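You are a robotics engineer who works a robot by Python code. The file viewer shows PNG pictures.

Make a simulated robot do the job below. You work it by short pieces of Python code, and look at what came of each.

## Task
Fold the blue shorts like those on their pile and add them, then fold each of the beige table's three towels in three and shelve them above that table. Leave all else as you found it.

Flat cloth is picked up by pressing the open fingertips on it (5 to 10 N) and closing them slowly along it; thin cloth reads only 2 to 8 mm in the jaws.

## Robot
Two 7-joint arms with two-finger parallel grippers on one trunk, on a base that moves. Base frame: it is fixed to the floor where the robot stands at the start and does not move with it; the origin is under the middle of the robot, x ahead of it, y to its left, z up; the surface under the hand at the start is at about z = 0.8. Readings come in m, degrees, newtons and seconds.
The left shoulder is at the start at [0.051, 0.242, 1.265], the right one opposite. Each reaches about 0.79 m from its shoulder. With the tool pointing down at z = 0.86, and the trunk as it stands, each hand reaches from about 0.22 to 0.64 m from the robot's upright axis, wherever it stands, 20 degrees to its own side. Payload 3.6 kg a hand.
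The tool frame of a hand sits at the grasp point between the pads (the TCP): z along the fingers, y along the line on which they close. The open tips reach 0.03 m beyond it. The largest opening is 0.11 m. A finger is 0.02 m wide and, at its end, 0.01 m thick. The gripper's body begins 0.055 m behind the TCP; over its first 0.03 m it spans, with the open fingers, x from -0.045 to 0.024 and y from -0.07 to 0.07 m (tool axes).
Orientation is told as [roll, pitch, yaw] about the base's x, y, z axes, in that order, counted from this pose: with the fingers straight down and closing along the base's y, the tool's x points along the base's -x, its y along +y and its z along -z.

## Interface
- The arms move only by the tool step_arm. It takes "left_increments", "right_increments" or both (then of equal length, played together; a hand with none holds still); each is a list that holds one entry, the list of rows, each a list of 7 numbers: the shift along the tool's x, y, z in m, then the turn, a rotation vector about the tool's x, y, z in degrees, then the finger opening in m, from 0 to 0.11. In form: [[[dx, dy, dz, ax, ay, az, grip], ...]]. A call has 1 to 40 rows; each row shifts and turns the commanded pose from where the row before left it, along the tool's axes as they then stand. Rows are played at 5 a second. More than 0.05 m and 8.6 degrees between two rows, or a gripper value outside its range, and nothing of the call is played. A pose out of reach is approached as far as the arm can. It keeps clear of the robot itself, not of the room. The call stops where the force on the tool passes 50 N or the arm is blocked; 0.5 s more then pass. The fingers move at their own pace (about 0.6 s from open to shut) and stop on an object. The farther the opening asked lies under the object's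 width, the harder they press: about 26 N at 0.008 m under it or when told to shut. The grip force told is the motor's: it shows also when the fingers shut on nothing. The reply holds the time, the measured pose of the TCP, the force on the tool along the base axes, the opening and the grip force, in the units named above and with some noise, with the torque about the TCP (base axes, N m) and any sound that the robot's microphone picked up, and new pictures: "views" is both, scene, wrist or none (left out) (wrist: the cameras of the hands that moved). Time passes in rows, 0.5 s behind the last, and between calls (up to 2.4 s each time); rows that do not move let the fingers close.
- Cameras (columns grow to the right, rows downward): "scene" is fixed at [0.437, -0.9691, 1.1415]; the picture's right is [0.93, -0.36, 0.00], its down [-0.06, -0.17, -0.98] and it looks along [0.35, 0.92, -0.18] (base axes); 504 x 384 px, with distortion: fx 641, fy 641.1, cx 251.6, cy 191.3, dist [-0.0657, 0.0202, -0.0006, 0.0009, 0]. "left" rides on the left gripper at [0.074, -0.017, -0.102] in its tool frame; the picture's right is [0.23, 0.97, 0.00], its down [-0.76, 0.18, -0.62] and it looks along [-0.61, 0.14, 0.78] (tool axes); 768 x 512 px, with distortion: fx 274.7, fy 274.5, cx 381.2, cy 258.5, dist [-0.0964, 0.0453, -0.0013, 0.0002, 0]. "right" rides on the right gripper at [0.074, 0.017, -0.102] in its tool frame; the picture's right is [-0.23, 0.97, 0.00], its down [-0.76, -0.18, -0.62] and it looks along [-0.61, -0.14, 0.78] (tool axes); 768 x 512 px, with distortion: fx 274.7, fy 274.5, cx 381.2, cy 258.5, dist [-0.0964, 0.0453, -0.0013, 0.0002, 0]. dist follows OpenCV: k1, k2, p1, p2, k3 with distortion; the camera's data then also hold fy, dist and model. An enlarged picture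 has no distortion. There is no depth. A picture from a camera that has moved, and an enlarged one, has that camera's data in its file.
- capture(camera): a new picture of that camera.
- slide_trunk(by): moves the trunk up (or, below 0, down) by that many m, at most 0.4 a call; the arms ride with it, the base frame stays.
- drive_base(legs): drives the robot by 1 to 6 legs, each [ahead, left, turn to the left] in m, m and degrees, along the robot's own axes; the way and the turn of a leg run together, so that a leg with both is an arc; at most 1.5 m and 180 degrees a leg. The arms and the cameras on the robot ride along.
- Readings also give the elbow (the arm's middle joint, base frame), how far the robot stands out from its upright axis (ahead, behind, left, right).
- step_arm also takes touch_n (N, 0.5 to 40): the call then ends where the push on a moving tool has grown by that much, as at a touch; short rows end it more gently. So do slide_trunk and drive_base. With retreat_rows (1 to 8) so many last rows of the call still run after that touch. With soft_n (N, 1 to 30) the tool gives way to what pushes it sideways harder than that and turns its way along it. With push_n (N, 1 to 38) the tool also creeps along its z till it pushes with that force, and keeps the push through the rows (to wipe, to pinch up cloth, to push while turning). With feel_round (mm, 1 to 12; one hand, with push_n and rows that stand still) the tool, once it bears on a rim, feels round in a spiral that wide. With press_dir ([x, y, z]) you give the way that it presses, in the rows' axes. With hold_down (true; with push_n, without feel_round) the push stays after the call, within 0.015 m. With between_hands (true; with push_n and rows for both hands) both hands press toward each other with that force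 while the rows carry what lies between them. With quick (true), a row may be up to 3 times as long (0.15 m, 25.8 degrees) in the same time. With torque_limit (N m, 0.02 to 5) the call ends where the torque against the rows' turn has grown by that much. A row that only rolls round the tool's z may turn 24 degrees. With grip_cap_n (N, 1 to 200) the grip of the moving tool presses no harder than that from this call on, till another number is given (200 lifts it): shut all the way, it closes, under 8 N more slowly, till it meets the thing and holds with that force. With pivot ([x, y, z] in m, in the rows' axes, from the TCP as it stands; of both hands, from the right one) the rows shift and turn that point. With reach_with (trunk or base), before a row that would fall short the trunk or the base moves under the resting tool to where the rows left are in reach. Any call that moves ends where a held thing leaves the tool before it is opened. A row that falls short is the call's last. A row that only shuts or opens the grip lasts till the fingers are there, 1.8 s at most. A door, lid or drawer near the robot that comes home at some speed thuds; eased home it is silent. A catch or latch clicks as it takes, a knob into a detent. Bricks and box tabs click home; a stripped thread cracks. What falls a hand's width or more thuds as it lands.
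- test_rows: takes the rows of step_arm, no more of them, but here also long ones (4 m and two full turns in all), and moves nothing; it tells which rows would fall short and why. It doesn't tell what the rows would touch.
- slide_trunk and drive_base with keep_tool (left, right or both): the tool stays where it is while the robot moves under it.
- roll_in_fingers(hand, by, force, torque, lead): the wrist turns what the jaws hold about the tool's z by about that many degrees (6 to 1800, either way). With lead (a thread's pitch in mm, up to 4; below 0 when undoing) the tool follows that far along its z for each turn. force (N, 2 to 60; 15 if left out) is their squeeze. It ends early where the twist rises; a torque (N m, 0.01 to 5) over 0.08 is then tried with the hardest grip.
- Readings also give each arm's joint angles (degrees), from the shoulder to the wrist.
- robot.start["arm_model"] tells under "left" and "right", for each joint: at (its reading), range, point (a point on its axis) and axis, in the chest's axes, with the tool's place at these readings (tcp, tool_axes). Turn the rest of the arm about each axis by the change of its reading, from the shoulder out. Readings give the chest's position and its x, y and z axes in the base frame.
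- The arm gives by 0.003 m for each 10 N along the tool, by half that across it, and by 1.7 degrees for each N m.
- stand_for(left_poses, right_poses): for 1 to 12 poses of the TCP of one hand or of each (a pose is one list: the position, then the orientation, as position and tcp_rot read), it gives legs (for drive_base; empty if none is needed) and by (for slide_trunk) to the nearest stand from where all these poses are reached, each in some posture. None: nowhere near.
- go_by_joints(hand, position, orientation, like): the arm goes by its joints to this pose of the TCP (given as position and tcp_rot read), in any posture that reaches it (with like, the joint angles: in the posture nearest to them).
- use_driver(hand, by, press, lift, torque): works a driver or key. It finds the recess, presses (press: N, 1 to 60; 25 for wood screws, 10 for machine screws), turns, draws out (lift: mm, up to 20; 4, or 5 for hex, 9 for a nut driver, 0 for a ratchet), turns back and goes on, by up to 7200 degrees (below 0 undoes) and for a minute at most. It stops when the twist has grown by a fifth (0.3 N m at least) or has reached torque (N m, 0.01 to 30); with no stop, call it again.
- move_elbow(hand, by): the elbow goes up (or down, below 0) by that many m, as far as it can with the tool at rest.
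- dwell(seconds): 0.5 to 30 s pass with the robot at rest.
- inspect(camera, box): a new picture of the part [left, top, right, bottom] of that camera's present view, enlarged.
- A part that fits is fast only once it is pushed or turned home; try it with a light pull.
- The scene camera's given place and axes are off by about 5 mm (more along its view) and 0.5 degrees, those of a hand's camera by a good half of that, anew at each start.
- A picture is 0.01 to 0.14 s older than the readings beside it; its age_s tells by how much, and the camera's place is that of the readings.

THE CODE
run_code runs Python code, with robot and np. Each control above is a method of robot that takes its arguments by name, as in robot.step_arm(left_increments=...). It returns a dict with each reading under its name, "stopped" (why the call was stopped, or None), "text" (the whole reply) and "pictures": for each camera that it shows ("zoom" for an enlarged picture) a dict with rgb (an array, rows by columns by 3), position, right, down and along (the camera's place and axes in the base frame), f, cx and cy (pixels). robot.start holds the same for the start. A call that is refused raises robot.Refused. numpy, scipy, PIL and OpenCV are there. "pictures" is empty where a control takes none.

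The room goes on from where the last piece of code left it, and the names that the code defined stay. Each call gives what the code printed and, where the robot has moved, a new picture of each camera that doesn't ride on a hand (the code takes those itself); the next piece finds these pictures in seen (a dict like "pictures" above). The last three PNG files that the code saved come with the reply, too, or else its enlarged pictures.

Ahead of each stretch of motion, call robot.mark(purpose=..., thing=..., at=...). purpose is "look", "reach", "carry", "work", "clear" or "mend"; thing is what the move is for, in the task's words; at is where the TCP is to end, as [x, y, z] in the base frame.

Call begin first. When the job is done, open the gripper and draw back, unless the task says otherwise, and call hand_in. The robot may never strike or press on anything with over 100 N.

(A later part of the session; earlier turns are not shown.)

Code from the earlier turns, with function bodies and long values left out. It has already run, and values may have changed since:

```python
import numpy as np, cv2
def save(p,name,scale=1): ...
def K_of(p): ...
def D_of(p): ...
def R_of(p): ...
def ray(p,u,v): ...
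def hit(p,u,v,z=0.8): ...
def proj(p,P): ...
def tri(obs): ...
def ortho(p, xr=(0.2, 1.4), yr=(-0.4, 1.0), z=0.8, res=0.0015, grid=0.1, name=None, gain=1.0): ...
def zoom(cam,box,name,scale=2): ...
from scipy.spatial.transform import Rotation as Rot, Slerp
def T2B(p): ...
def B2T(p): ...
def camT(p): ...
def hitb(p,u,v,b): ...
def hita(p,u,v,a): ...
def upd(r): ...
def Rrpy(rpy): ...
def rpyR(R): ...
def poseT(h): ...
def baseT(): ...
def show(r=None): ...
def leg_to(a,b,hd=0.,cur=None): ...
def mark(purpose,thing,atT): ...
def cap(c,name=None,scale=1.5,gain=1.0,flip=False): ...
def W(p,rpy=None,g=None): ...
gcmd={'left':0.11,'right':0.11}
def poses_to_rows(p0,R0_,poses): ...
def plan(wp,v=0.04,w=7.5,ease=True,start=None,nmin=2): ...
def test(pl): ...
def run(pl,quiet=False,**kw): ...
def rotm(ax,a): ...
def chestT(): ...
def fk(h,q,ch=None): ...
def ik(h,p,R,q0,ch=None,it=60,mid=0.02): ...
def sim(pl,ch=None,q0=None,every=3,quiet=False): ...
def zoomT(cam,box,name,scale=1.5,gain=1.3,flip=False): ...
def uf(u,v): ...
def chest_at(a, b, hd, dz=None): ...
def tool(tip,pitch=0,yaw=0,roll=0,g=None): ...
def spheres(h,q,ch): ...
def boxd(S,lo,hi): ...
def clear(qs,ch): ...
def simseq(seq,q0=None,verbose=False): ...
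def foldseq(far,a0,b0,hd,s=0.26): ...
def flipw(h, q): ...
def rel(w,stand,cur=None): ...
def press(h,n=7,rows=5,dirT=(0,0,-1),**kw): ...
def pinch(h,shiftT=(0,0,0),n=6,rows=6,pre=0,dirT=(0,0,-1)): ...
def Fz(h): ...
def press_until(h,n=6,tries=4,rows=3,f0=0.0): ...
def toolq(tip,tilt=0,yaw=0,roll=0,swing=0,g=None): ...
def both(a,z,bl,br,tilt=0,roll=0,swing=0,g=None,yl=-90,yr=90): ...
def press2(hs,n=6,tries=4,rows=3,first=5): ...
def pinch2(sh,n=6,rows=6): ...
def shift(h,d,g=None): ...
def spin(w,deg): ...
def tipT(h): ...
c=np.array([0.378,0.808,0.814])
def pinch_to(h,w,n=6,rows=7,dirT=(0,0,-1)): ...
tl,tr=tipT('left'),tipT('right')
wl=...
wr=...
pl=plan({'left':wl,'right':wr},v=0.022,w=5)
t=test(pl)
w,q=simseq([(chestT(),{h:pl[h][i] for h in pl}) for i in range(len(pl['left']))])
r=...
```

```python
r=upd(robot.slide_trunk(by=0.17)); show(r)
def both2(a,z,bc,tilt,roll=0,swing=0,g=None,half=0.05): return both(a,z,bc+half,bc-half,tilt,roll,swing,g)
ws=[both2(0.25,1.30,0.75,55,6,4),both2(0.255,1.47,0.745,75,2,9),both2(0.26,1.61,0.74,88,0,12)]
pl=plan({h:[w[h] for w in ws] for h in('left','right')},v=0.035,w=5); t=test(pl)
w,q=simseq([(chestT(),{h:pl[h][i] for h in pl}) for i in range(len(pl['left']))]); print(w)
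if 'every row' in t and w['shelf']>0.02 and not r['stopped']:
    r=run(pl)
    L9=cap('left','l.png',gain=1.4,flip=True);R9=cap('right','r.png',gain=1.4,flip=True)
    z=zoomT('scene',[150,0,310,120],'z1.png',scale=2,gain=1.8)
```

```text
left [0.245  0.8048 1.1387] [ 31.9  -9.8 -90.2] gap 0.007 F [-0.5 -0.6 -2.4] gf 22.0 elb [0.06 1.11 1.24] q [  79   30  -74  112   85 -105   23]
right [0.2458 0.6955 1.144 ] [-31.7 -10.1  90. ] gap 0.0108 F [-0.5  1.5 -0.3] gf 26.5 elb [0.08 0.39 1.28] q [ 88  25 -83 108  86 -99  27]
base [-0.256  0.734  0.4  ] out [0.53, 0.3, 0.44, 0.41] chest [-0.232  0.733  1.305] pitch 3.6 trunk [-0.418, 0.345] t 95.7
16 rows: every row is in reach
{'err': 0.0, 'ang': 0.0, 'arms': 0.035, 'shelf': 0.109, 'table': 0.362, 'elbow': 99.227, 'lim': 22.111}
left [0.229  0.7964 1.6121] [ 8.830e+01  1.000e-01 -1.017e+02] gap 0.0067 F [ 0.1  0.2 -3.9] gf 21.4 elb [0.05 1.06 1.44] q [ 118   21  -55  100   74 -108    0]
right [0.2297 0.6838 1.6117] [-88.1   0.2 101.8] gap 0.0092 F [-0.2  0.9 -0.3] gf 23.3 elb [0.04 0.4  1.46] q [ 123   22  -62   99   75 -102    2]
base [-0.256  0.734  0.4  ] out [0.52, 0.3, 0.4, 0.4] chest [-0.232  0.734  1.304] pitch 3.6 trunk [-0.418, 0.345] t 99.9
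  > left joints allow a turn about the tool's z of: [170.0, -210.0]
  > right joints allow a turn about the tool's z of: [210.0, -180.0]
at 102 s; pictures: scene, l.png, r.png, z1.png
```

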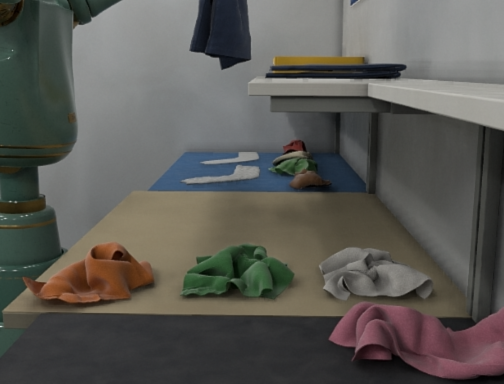

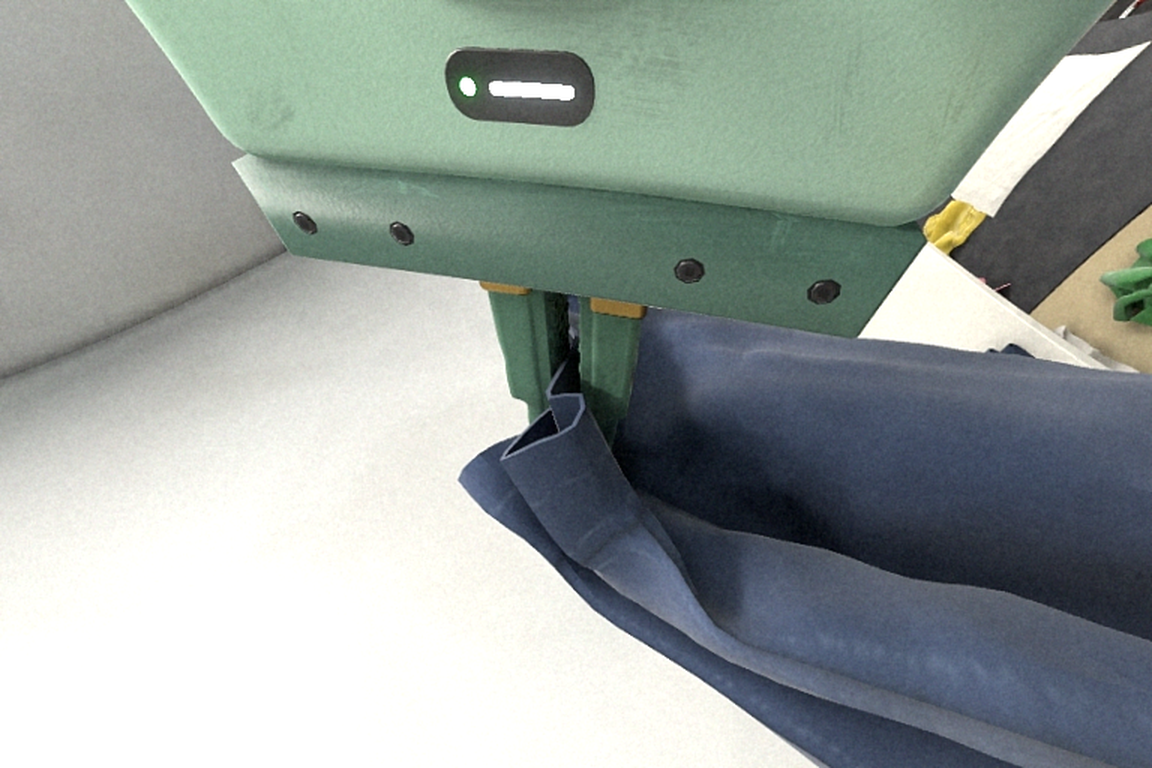

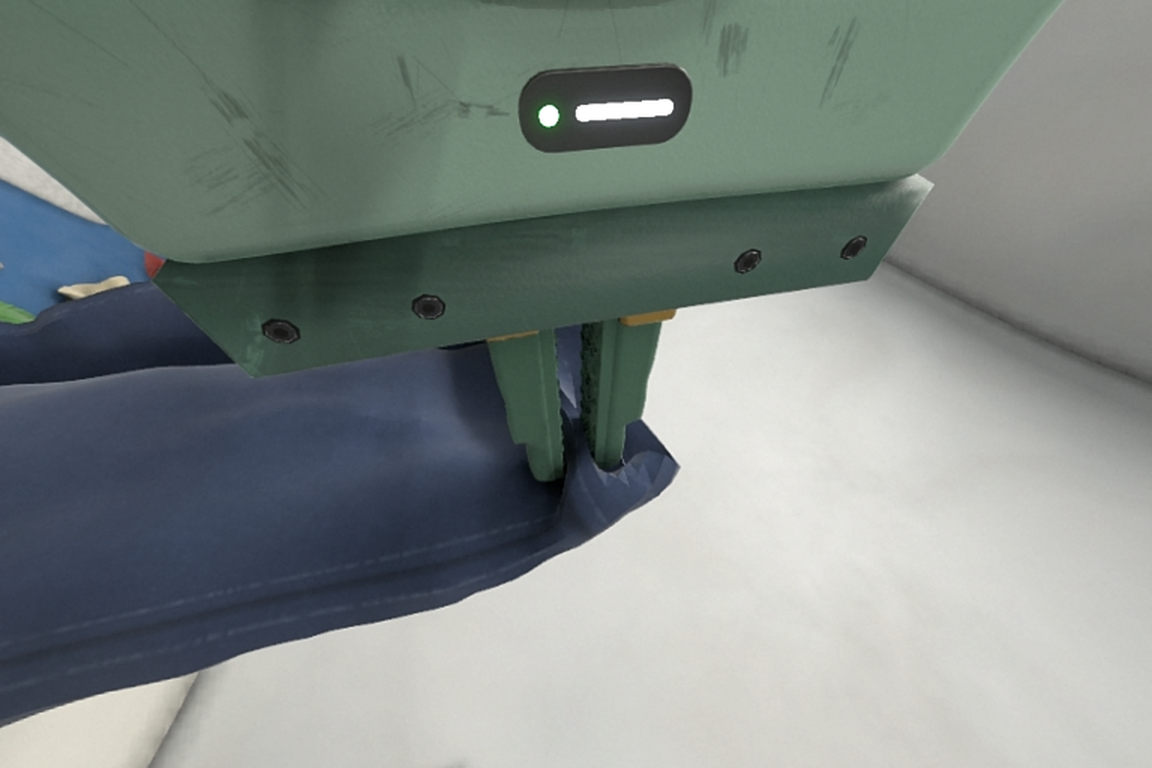

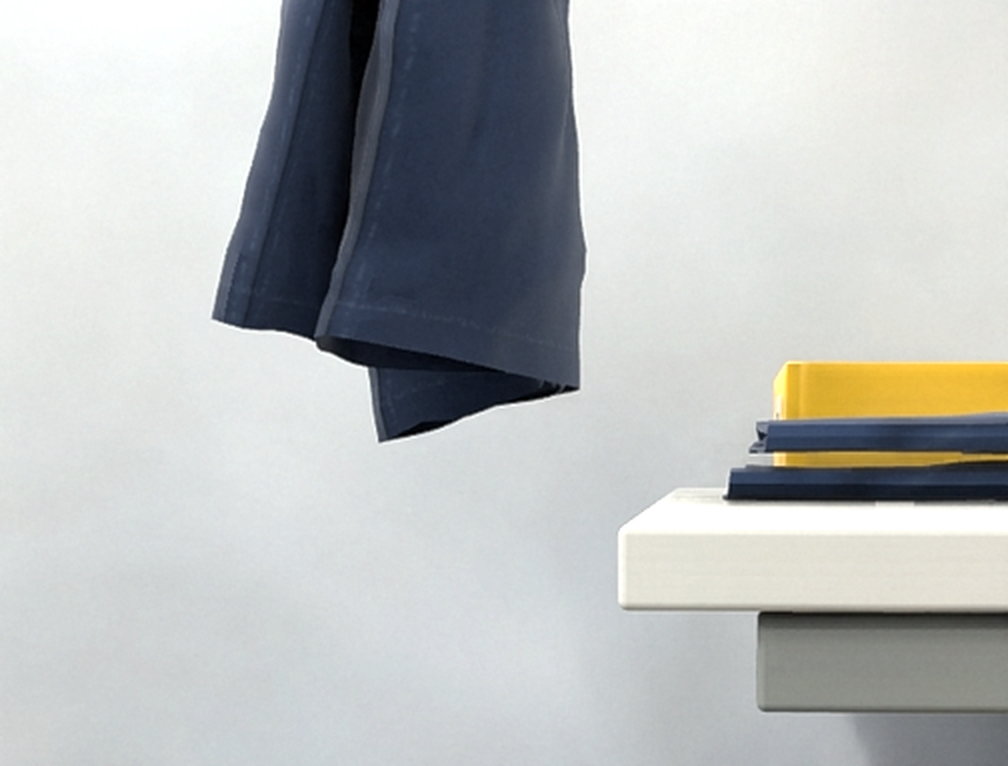

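```python
zb=zoomT('scene',[0,120,190,330],'z2.png',scale=2,gain=1.6)
Sx=cap('scene')
for u,v in [(77,130),(38,180),(46,203),(56,220),(58,250),(66,262)]: print(np.round(hitb(Sx,u,v,0.70)-[baseT()[0],0,0],3))
for u,v,b in[(215,320,0.66),(318,338,0.66),(580,388,0.76),(381,441,0.88)]: print(np.round(hitb(z,u/2,v/2,b),3))
```

```text
[0.165 0.7   1.002]
[0.058 0.7   0.876]
[0.076 0.7   0.817]
[0.099 0.7   0.772]
[0.1   0.7   0.693]
[0.119 0.7   0.661]
[0.185 0.66  1.195]
[0.223 0.66  1.188]
[0.317 0.76  1.171]
[0.227 0.88  1.151]
at 106 s; pictures: z2.png
```

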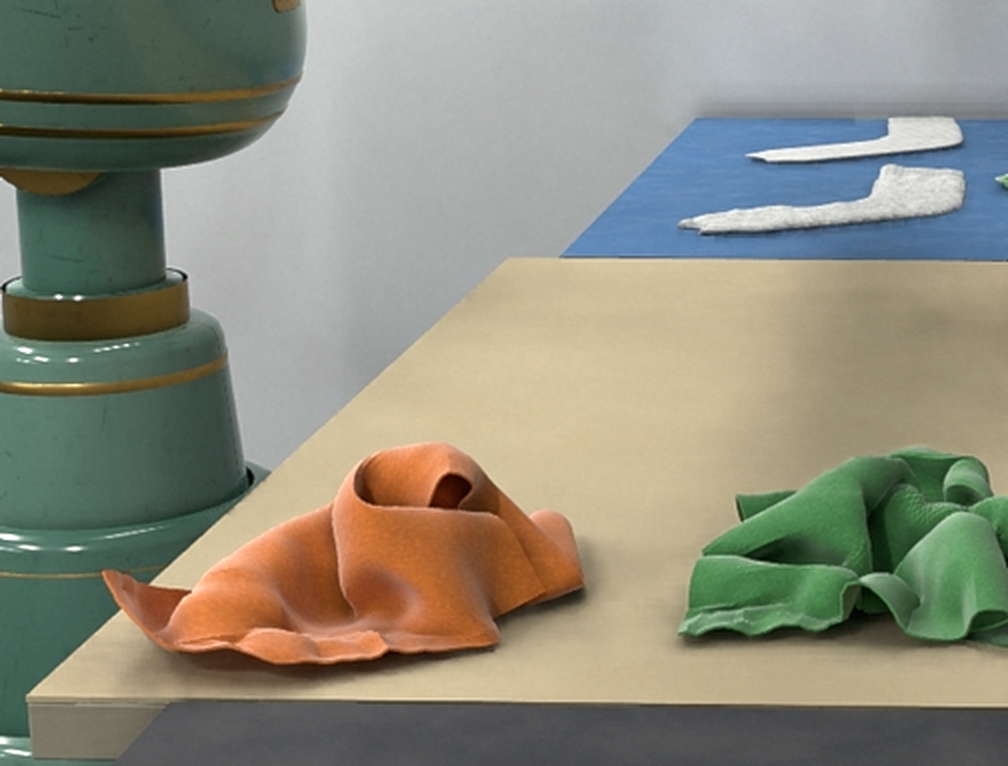

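```python
r=upd(robot.slide_trunk(by=0.15,keep_tool='both')); show(r)
stand5=(-0.18,0.47,0)
ws=[both2(0.19,1.60,0.735,42,4,0,half=0.052)]
pl=plan({h:[w[h] for w in ws] for h in('left','right')},v=0.03,w=5); t=test(pl)
w,q=simseq([(chestT(),{h:pl[h][i] for h in pl}) for i in range(len(pl['left']))]); print(w)
if 'every row' in t and w['arms']>0.015:
    r=run(pl)
    z=zoomT('scene',[130,0,290,120],'z0.png',scale=2,gain=1.8)
    r=upd(robot.drive_base(legs=[leg_to(*stand5)])); show(r)
    L9=cap('left','l.png',gain=1.4,flip=True)
    z=zoomT('scene',[150,0,310,120],'z1.png',scale=2,gain=1.8)
```

```text
left [0.2284 0.7964 1.6111] [  88.2    0.  -101.7] gap 0.0067 F [ 0.2  0.4 -3.6] gf 21.9 elb [0.05 1.1  1.5 ] q [  97   28  -63  121   58 -106   11]
right [0.2295 0.6841 1.611 ] [-88.1   0.3 101.8] gap 0.0092 F [-0.2  1.1  0. ] gf 22.8 elb [0.05 0.37 1.53] q [ 105   28  -72  119   59 -102   17]
base [-0.256  0.734  0.4  ] out [0.52, 0.3, 0.44, 0.43] chest [-0.251  0.733  1.454] pitch 0.7 trunk [-0.568, 0.195] t 110.5
12 rows: every row is in reach
{'err': 0.0, 'ang': 0.0, 'arms': 0.024, 'shelf': 0.434, 'table': 0.635, 'elbow': 94.574, 'lim': 23.802}
left [0.1704 0.7883 1.6233] [ 42.1  -3.9 -90. ] gap 0.0065 F [ 0.2 -1.2 -2.9] gf 20.8 elb [0.01 1.05 1.63] q [ 125   20  -71   95  132 -131   33]
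right [0.17   0.6813 1.6238] [-42.   -4.5  90.2] gap 0.0095 F [-0.1  2.3 -0.5] gf 24.4 elb [0.   0.41 1.65] q [ 128   20  -76   94  131 -124   30]
base [-0.256  0.734  0.4  ] out [0.46, 0.3, 0.39, 0.39] chest [-0.251  0.733  1.454] pitch 0.7 trunk [-0.568, 0.195] t 113.6
  > left joints allow a turn about the tool's z of: [220.0, -180.0]
  > right joints allow a turn about the tool's z of: [180.0, -220.0]
left [0.2425 0.5237 1.6235] [ 42.2  -4.1 -91. ] gap 0.0065 F [-0.  -1.7 -3. ] gf 21.4 elb [0.09 0.79 1.63] q [ 125   20  -71   95  132 -131   33]
right [0.2409 0.4161 1.6235] [-42.   -4.2  89.5] gap 0.0095 F [-0.3  3.3 -0.5] gf 24.1 elb [0.07 0.14 1.64] q [ 128   20  -76   95  131 -124   29]
base [-0.187  0.471 -0.7  ] out [0.46, 0.32, 0.39, 0.39] chest [-0.179  0.475  1.455] pitch 0.7 trunk [-0.568, 0.195] t 116.7
at 118 s; pictures: scene, z0.png, l.png, z1.png
```

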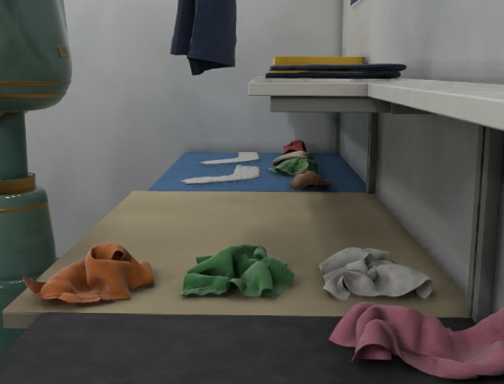

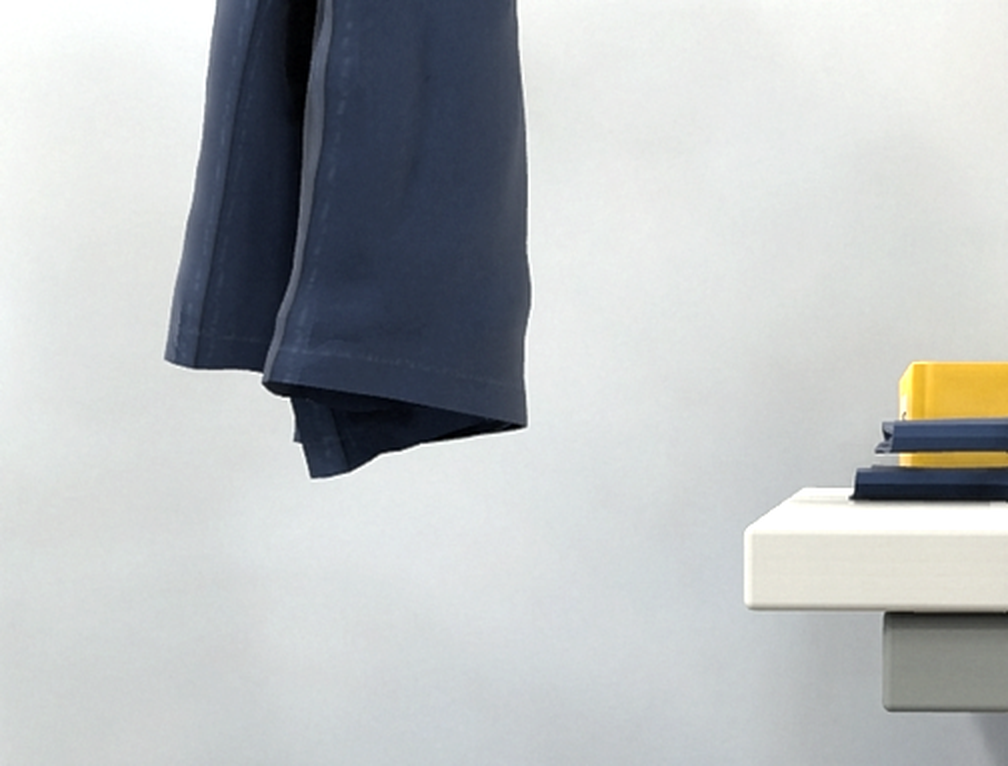

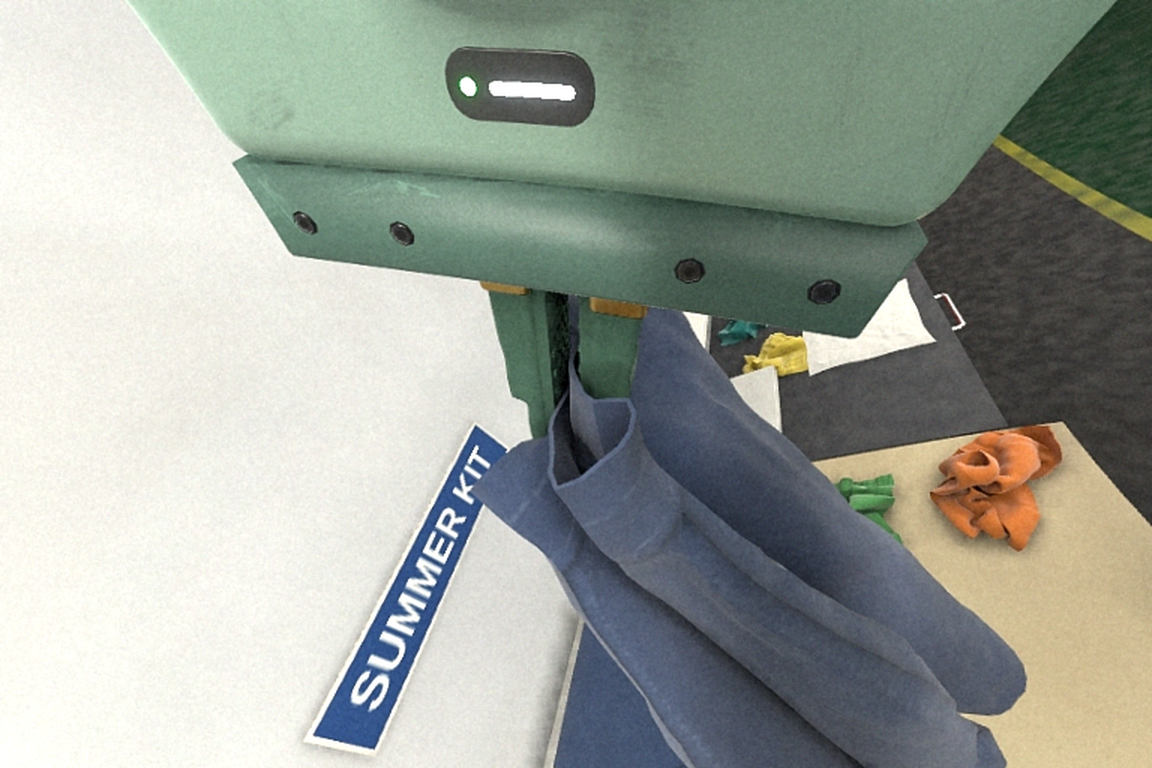

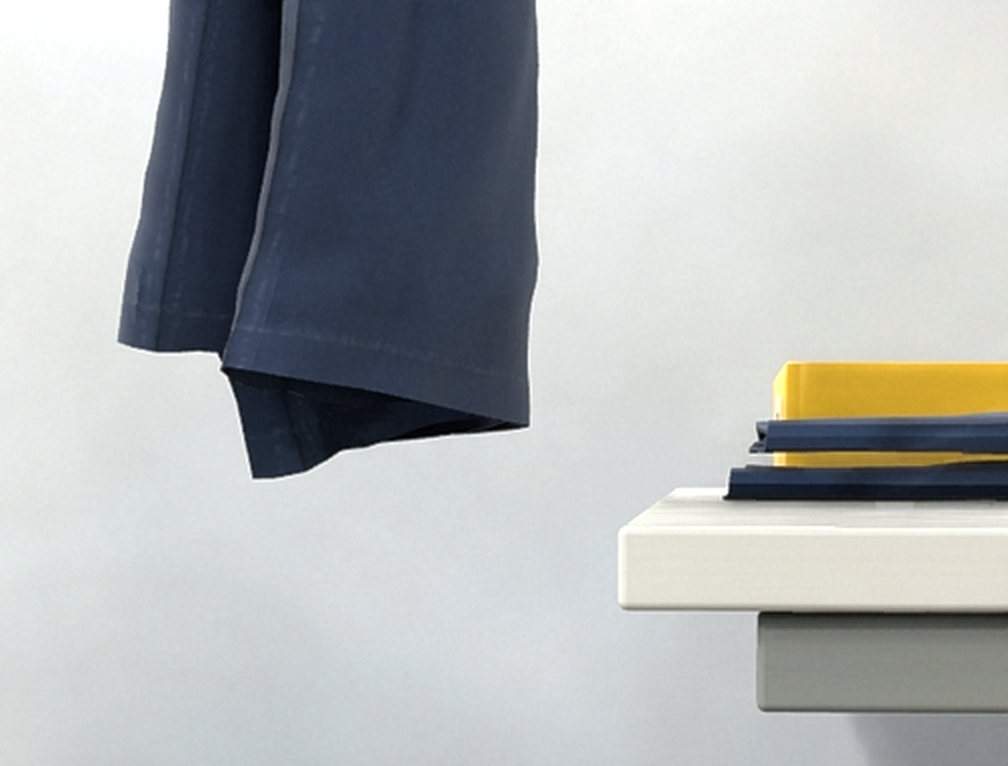

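```python
r=upd(robot.drive_base(legs=[leg_to(-0.157,0.471,0)])); show(r)
def pair(a,z,bc,tilt,roll=0,swing=0,g=None,half=0.049,dzl=0.013,dal=0.0):
    return {'left':toolq([a+dal/2,bc+half,z+dzl/2],tilt,-90,-roll,-swing,g),'right':toolq([a-dal/2,bc-half,z-dzl/2],tilt,90,roll,swing,g)}
def plp(ws,**kw): return plan({h:[w[h] for w in ws] for h in('left','right')},**kw)
def chk(pl):
    w,q=simseq([(chestT(),{h:pl[h][i] for h in pl}) for i in range(len(next(iter(pl.values()))))]); print(w); return w
ws=[pair(0.285,1.53,0.47,50,5,4)]
pl=plp(ws,v=0.02,w=5); t=test(pl); w=chk(pl)
test(plp(ws+[pair(0.45,1.44,0.47,65,3,9),pair(0.63,1.40,0.47,85,0,13),pair(0.63,1.46,0.47,88,0,13),pair(0.55,1.28,0.47,75,0,12),pair(0.45,1.19,0.47,60,0,10)]))
if 'every row' in t and w['arms']>0.012:
    r=run(pl)
    L9=cap('left','l.png',gain=1.3,flip=True);R9=cap('right','r.png',gain=1.3,flip=True)
    z=zoomT('scene',[150,0,330,135],'z1.png',scale=2,gain=1.8)
```

```text
left [0.2685 0.5262 1.6242] [ 42.9  -4.1 -90.4] gap 0.0065 F [ 0.1 -0.4 -3. ] gf 21.4 elb [0.12 0.79 1.63] q [ 124   20  -71   95  131 -130   33]
right [0.2684 0.4196 1.6244] [-42.2  -4.3  90.2] gap 0.0095 F [-0.3  1.6 -0.3] gf 24.0 elb [0.1  0.15 1.65] q [ 128   20  -76   95  131 -124   29]
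base [-0.154  0.474 -0.1  ] out [0.45, 0.3, 0.39, 0.39] chest [-0.152  0.472  1.454] pitch 0.6 trunk [-0.568, 0.195] t 122.2
7 rows: every row is in reach
{'err': 0.0, 'ang': 0.0, 'arms': 0.025, 'shelf': 0.421, 'table': 0.647, 'elbow': 96.53, 'lim': 27.762}
24 rows: every row is in reach
left [0.266  0.5219 1.5548] [ 50.   -5.  -93.8] gap 0.0065 F [ 0.1  0.8 -3.9] gf 20.9 elb [0.14 0.82 1.59] q [ 115   24  -71  114  116 -124   38]
right [0.2643 0.4181 1.5423] [-49.7  -5.   93.8] gap 0.0094 F [-0.1  0.2  0.2] gf 23.4 elb [0.12 0.12 1.6 ] q [ 119   27  -77  116  113 -116   36]
base [-0.153  0.474 -0.1  ] out [0.45, 0.3, 0.41, 0.42] chest [-0.149  0.473  1.454] pitch 0.7 trunk [-0.568, 0.195] t 125.4
  > left joints allow a turn about the tool's z of: [230.0, -150.0]
  > right joints allow a turn about the tool's z of: [150.0, -230.0]
at 128 s; pictures: scene, l.png, r.png, z1.png
```

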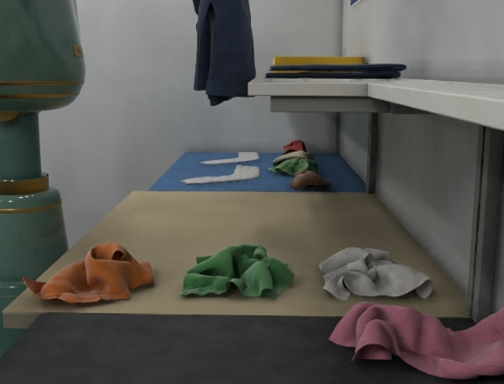

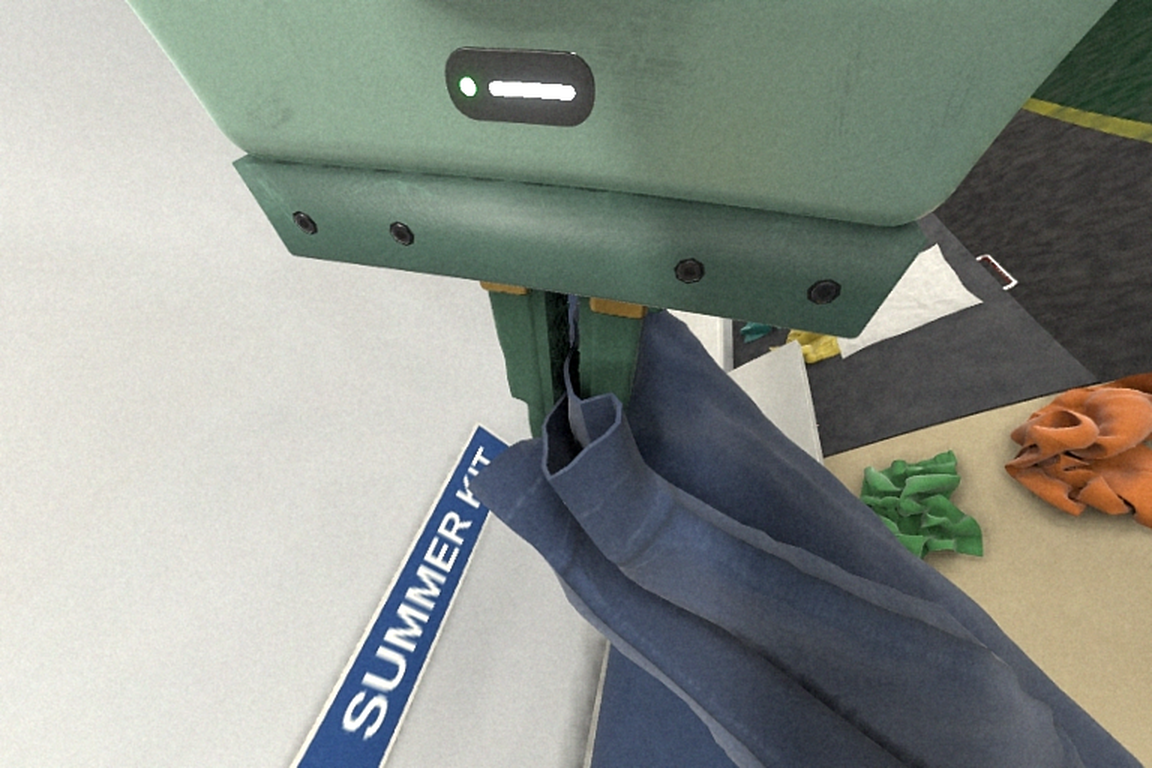

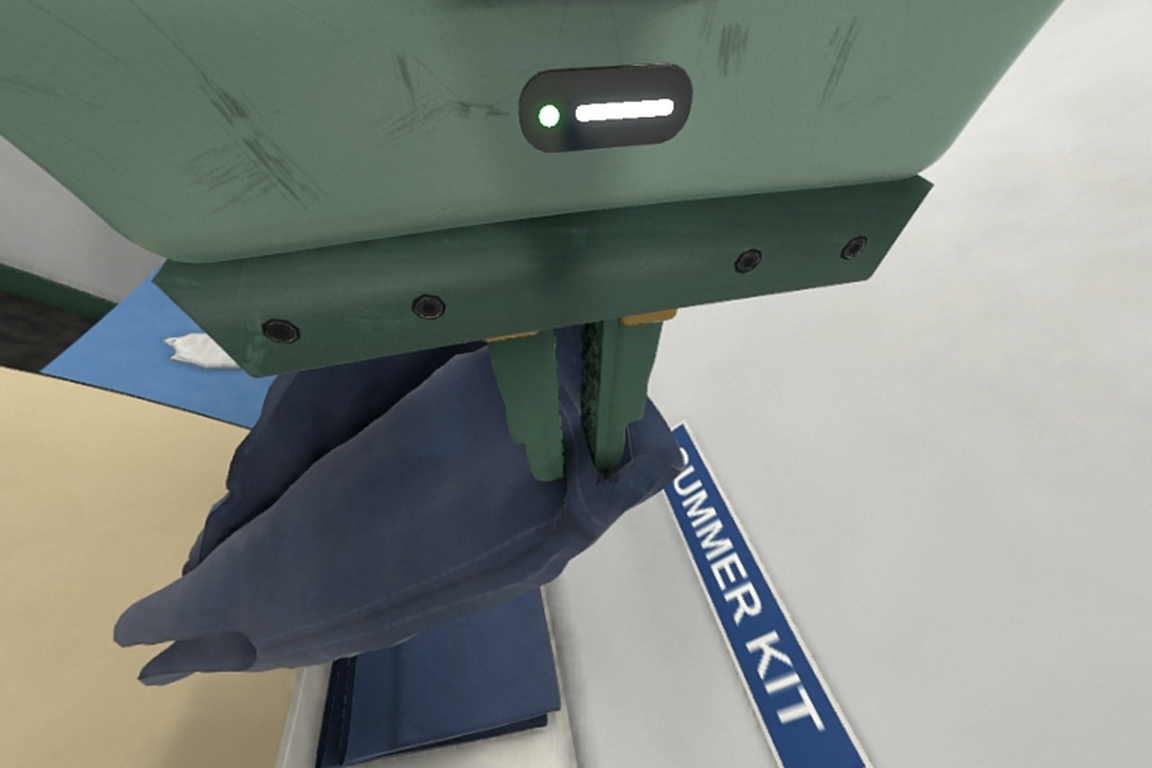

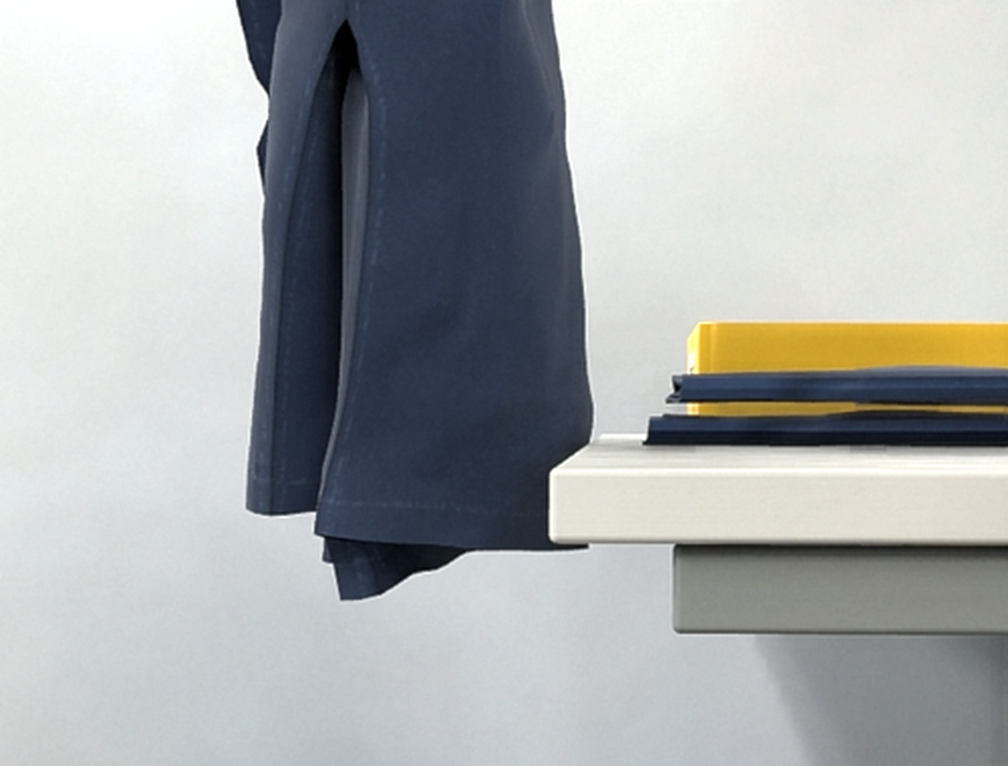

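```python
print(tri([(R9,*uf(115,632)),(z,247/2,510/2)]),tri([(R9,*uf(141,680)),(z,316/2,534/2)]),tri([(R9,*uf(255,655)),(z,347/2,20/2)]))
ws=[pair(0.29,1.43,0.472,52,5,5),pair(0.36,1.38,0.472,60,4,7),pair(0.50,1.37,0.472,72,2,10)]
pl=plp(ws,v=0.022,w=5); t=test(pl); w=chk(pl)
if 'every row' in t and w['arms']>0.012:
    r=run(pl)
    L9=cap('left','l.png',gain=1.3,flip=True);R9=cap('right','r.png',gain=1.3,flip=True)
    z=zoomT('scene',[210,0,420,160],'z1.png',scale=2,gain=1.8)
```

```text
(array([0.22569142, 0.50145147, 1.10526622]), [np.float64(0.0009072066651155146), np.float64(0.0009072066651155162)]) (array([0.25449473, 0.47115846, 1.09719234]), [np.float64(0.0005478353497129935), np.float64(0.000547835349713053)]) (array([0.27108737, 0.42696438, 1.27762502]), [np.float64(0.0003373812110640067), np.float64(0.0003373812110641331)])
17 rows: every row is in reach
{'err': 0.0, 'ang': 0.0, 'arms': 0.031, 'shelf': 0.198, 'table': 0.525, 'elbow': 94.097, 'lim': 15.143}
left [0.4704 0.5263 1.385 ] [  71.9   -1.7 -100.1] gap 0.0065 F [-0.7  0.9 -3.7] gf 20.2 elb [0.16 0.82 1.41] q [ 82  25 -80  95  38 -74   5]
right [0.4722 0.4184 1.3725] [-72.   -1.8 100.2] gap 0.0092 F [-0.2  0.2  0.3] gf 23.7 elb [0.16 0.13 1.43] q [ 87  25 -89  94  37 -70  11]
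base [-0.153  0.474 -0.1  ] out [0.66, 0.3, 0.41, 0.41] chest [-0.149  0.473  1.454] pitch 0.7 trunk [-0.568, 0.195] t 132.4
  > left joints allow a turn about the tool's z of: [230.0, -210.0]
  > right joints allow a turn about the tool's z of: [230.0, -230.0]
at 135 s; pictures: scene, l.png, r.png, z1.png
```

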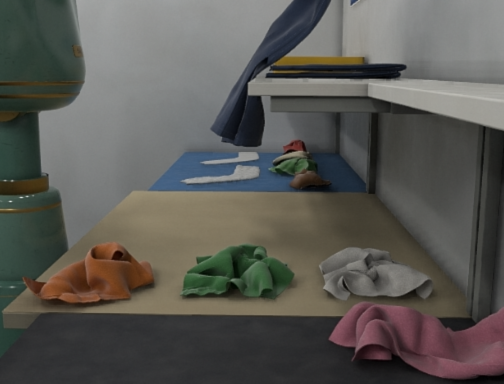

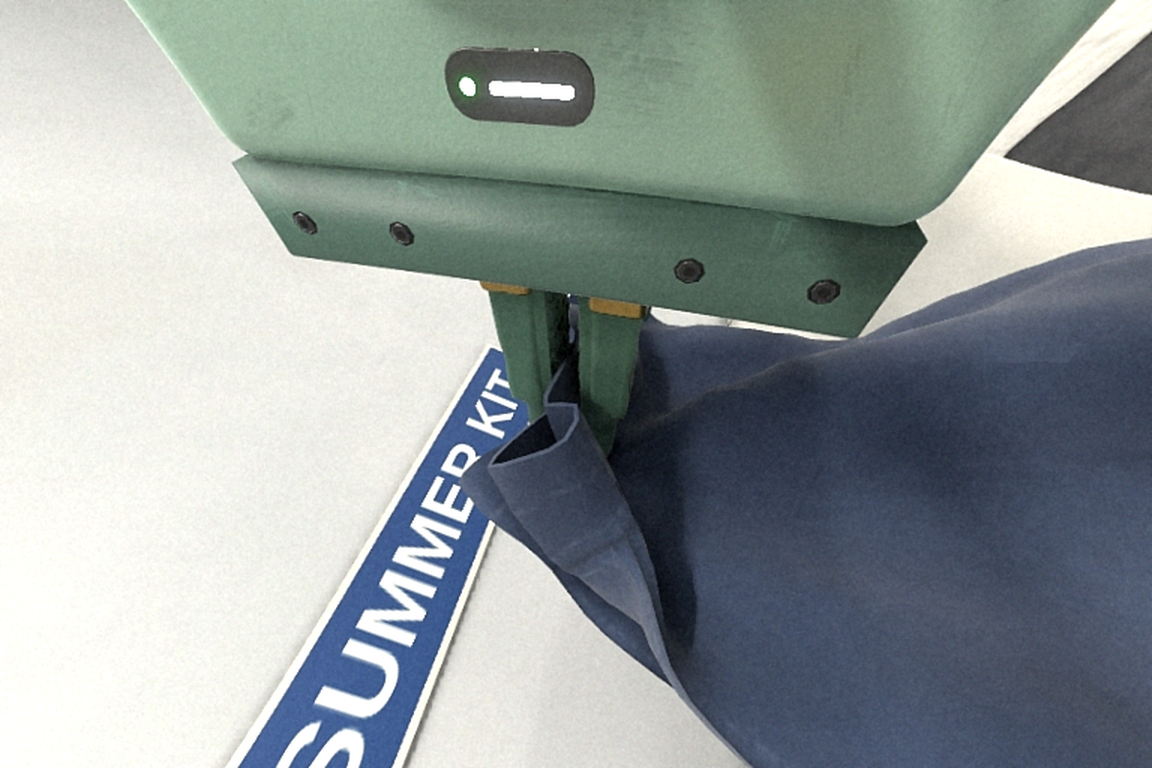

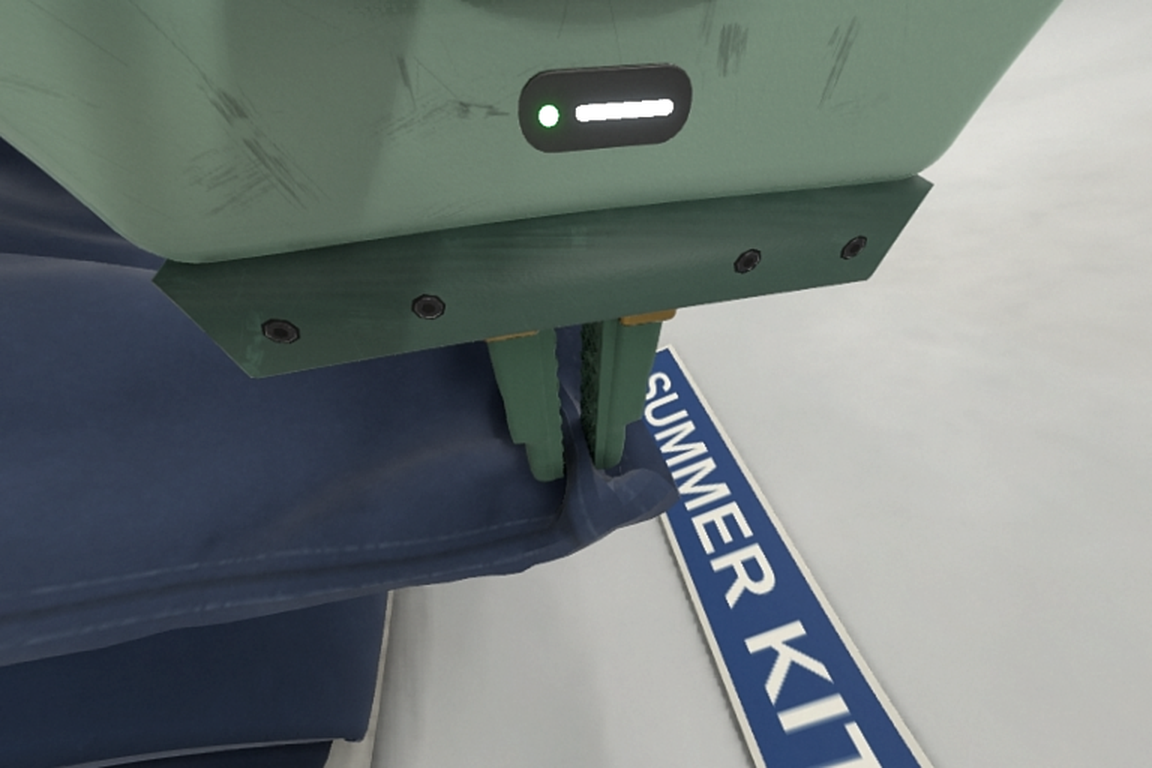

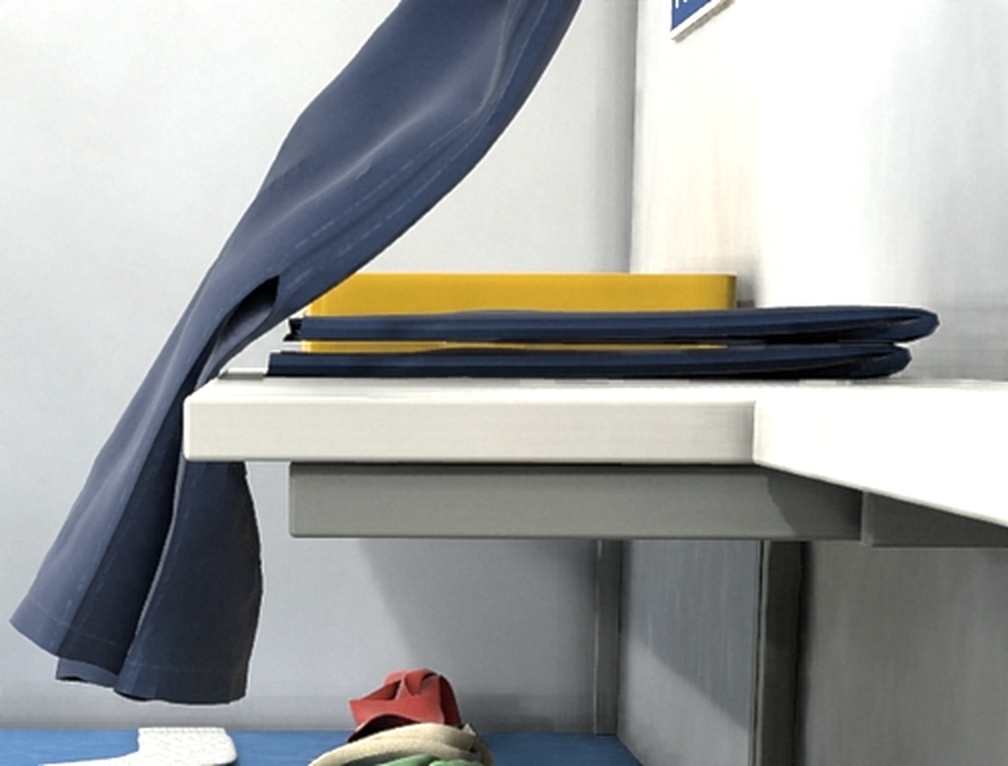

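```python
ws=[pair(0.58,1.33,0.465,80,1,12),pair(0.64,1.335,0.46,85,0,13),pair(0.645,1.385,0.46,86,0,13)]
pl=plp(ws,v=0.018,w=5); t=test(pl); w=chk(pl)
if 'every row' in t and w['arms']>0.012:
    r=run(pl)
    L9=cap('left','l.png',gain=1.3,flip=True);R9=cap('right','r.png',gain=1.3,flip=True)
    z=zoomT('scene',[210,0,430,160],'z1.png',scale=2,gain=1.8)
```

```text
14 rows: every row is in reach
{'err': 0.0, 'ang': 0.0, 'arms': 0.048, 'shelf': 0.138, 'table': 0.465, 'elbow': 38.258, 'lim': 25.883}
left [0.6164 0.515  1.3933] [  86.    -0.5 -103.2] gap 0.0065 F [-1.   1.2 -4.2] gf 20.4 elb [0.18 0.71 1.42] q [ 84   4 -84  40   4 -27   2]
right [0.6157 0.4043 1.3811] [-8.59e+01  1.00e-01  1.03e+02] gap 0.009 F [-0.2  0.1 -0.2] gf 22.6 elb [0.18 0.22 1.42] q [ 85   8 -91  44   2 -27  10]
base [-0.153  0.474 -0.1  ] out [0.8, 0.3, 0.3, 0.32] chest [-0.149  0.472  1.454] pitch 0.7 trunk [-0.568, 0.195] t 138.7
  > left joints allow a turn about the tool's z of: [230.0, -280.0]
  > right joints allow a turn about the tool's z of: [290.0, -240.0]
at 139 s; pictures: scene, l.png, r.png, z1.png
```

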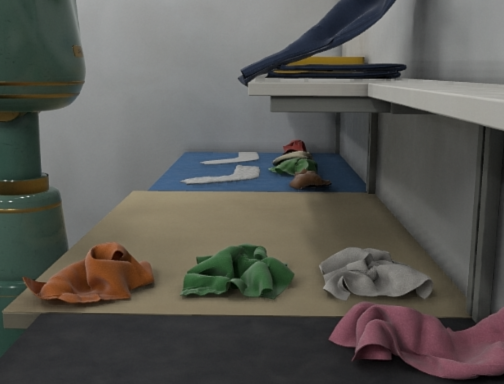

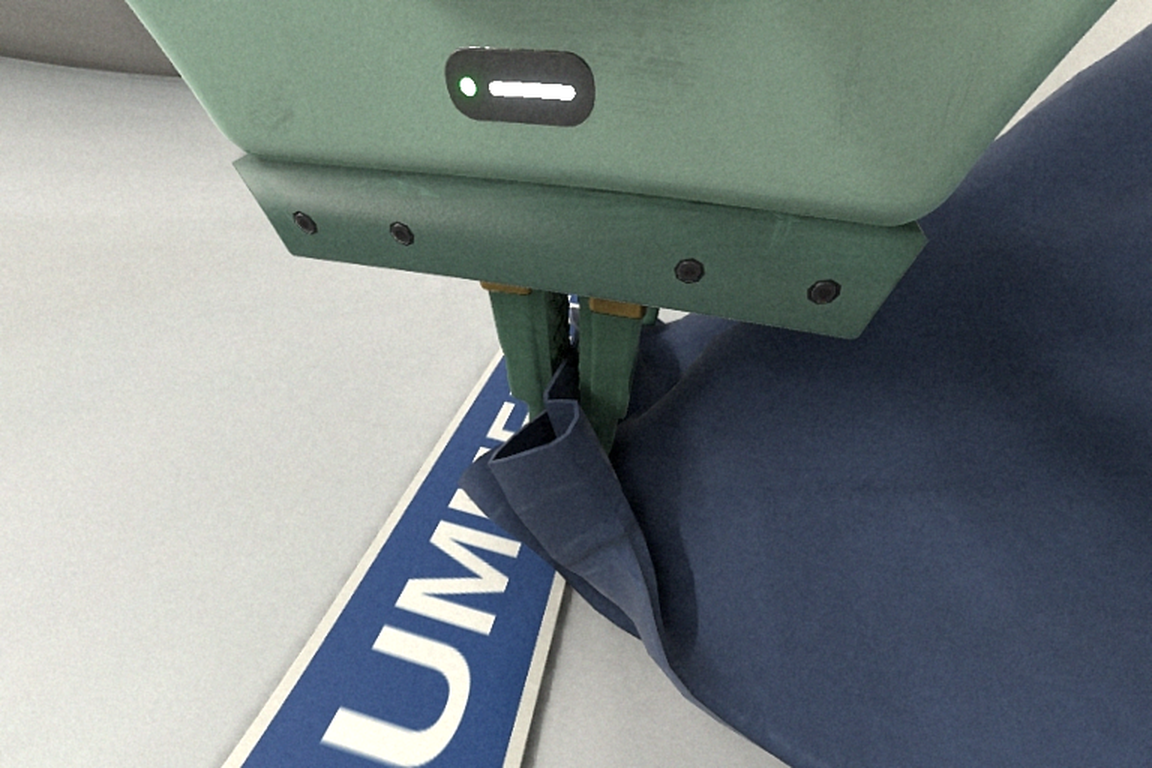

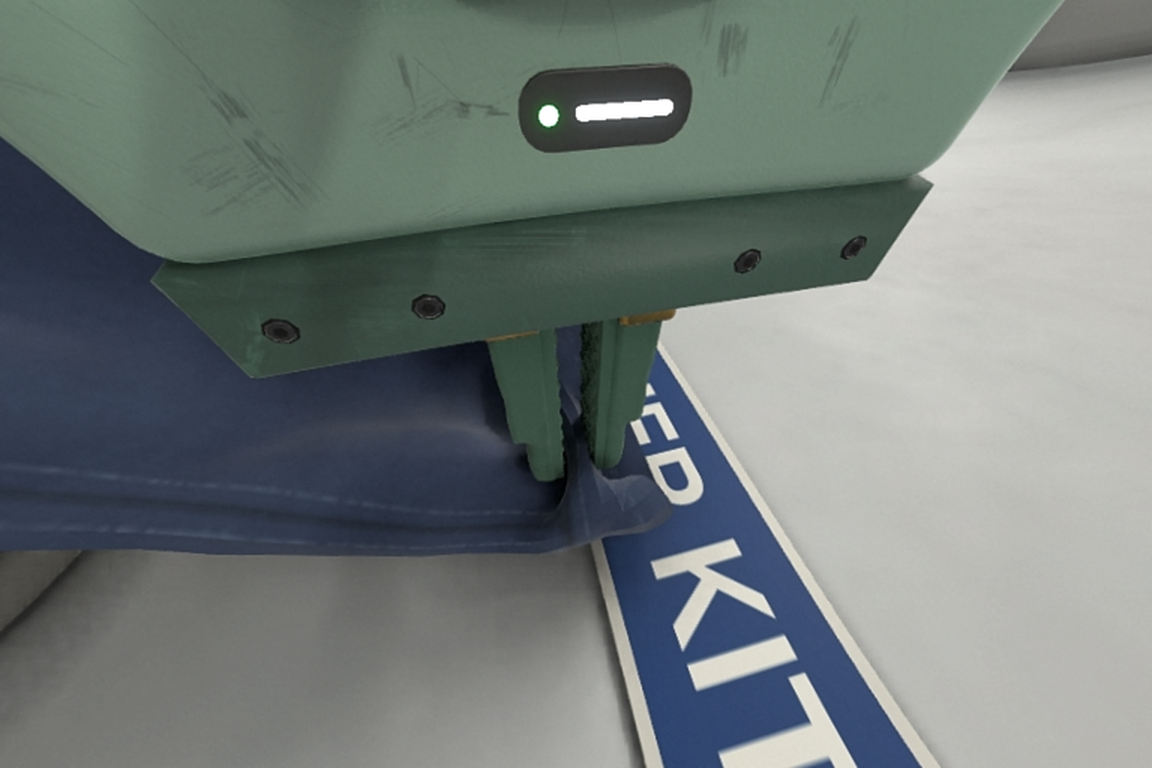

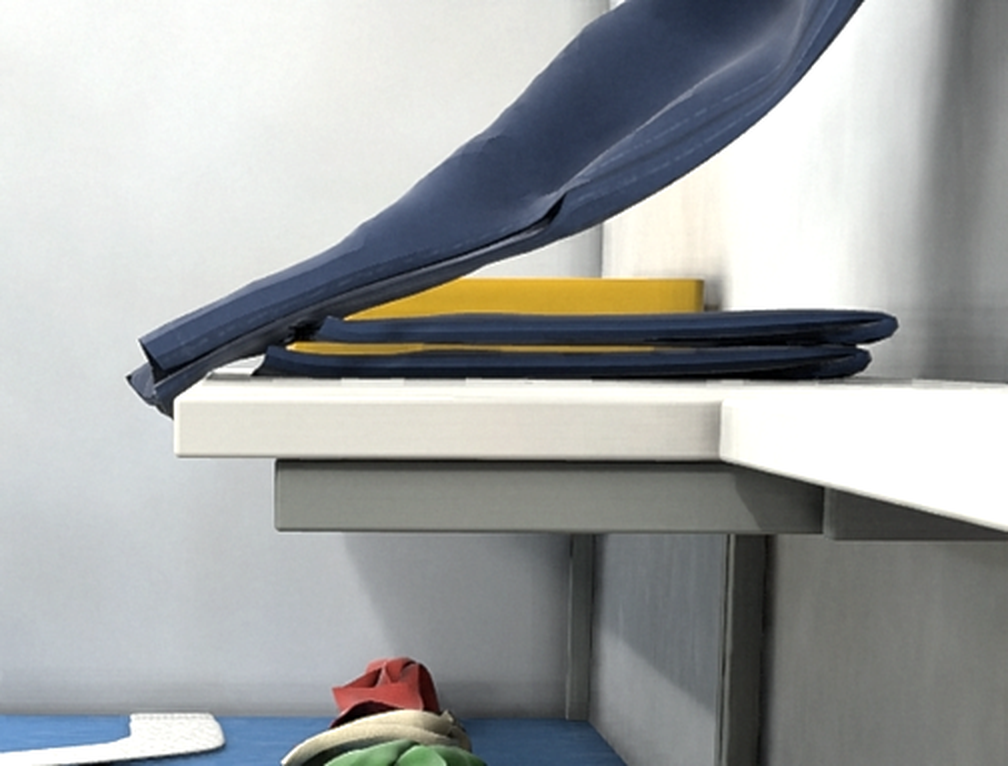

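```python
ws=[pair(0.635,1.44,0.46,87,0,13),pair(0.638,1.485,0.46,88,0,13)]
pl=plp(ws,v=0.016,w=5); t=test(pl)
if 'every row' in t:
    r=run(pl)
    z=zoomT('scene',[210,0,430,160],'z1.png',scale=2,gain=1.8)
    z2=zoomT('scene',[245,35,329,99],'z2.png',scale=2,gain=2.2)
```

```text
9 rows: every row is in reach
left [0.6083 0.5157 1.4924] [ 8.790e+01  1.000e-01 -1.029e+02] gap 0.0063 F [ 0.3  1.  -3.9] gf 20.6 elb [0.18 0.72 1.48] q [ 94   6 -88  46  22 -32  -6]
right [0.6089 0.4035 1.4803] [-88.   -0.2 102.9] gap 0.009 F [0.2 0.5 0.1] gf 22.8 elb [0.18 0.2  1.48] q [ 96  10 -96  50  20 -30   4]
base [-0.153  0.474 -0.1  ] out [0.79, 0.3, 0.32, 0.34] chest [-0.149  0.473  1.455] pitch 0.7 trunk [-0.568, 0.195] t 141.6
  > left joints allow a turn about the tool's z of: [220.0, -260.0]
  > right joints allow a turn about the tool's z of: [270.0, -230.0]
at 142 s; pictures: scene, z1.png, z2.png
```

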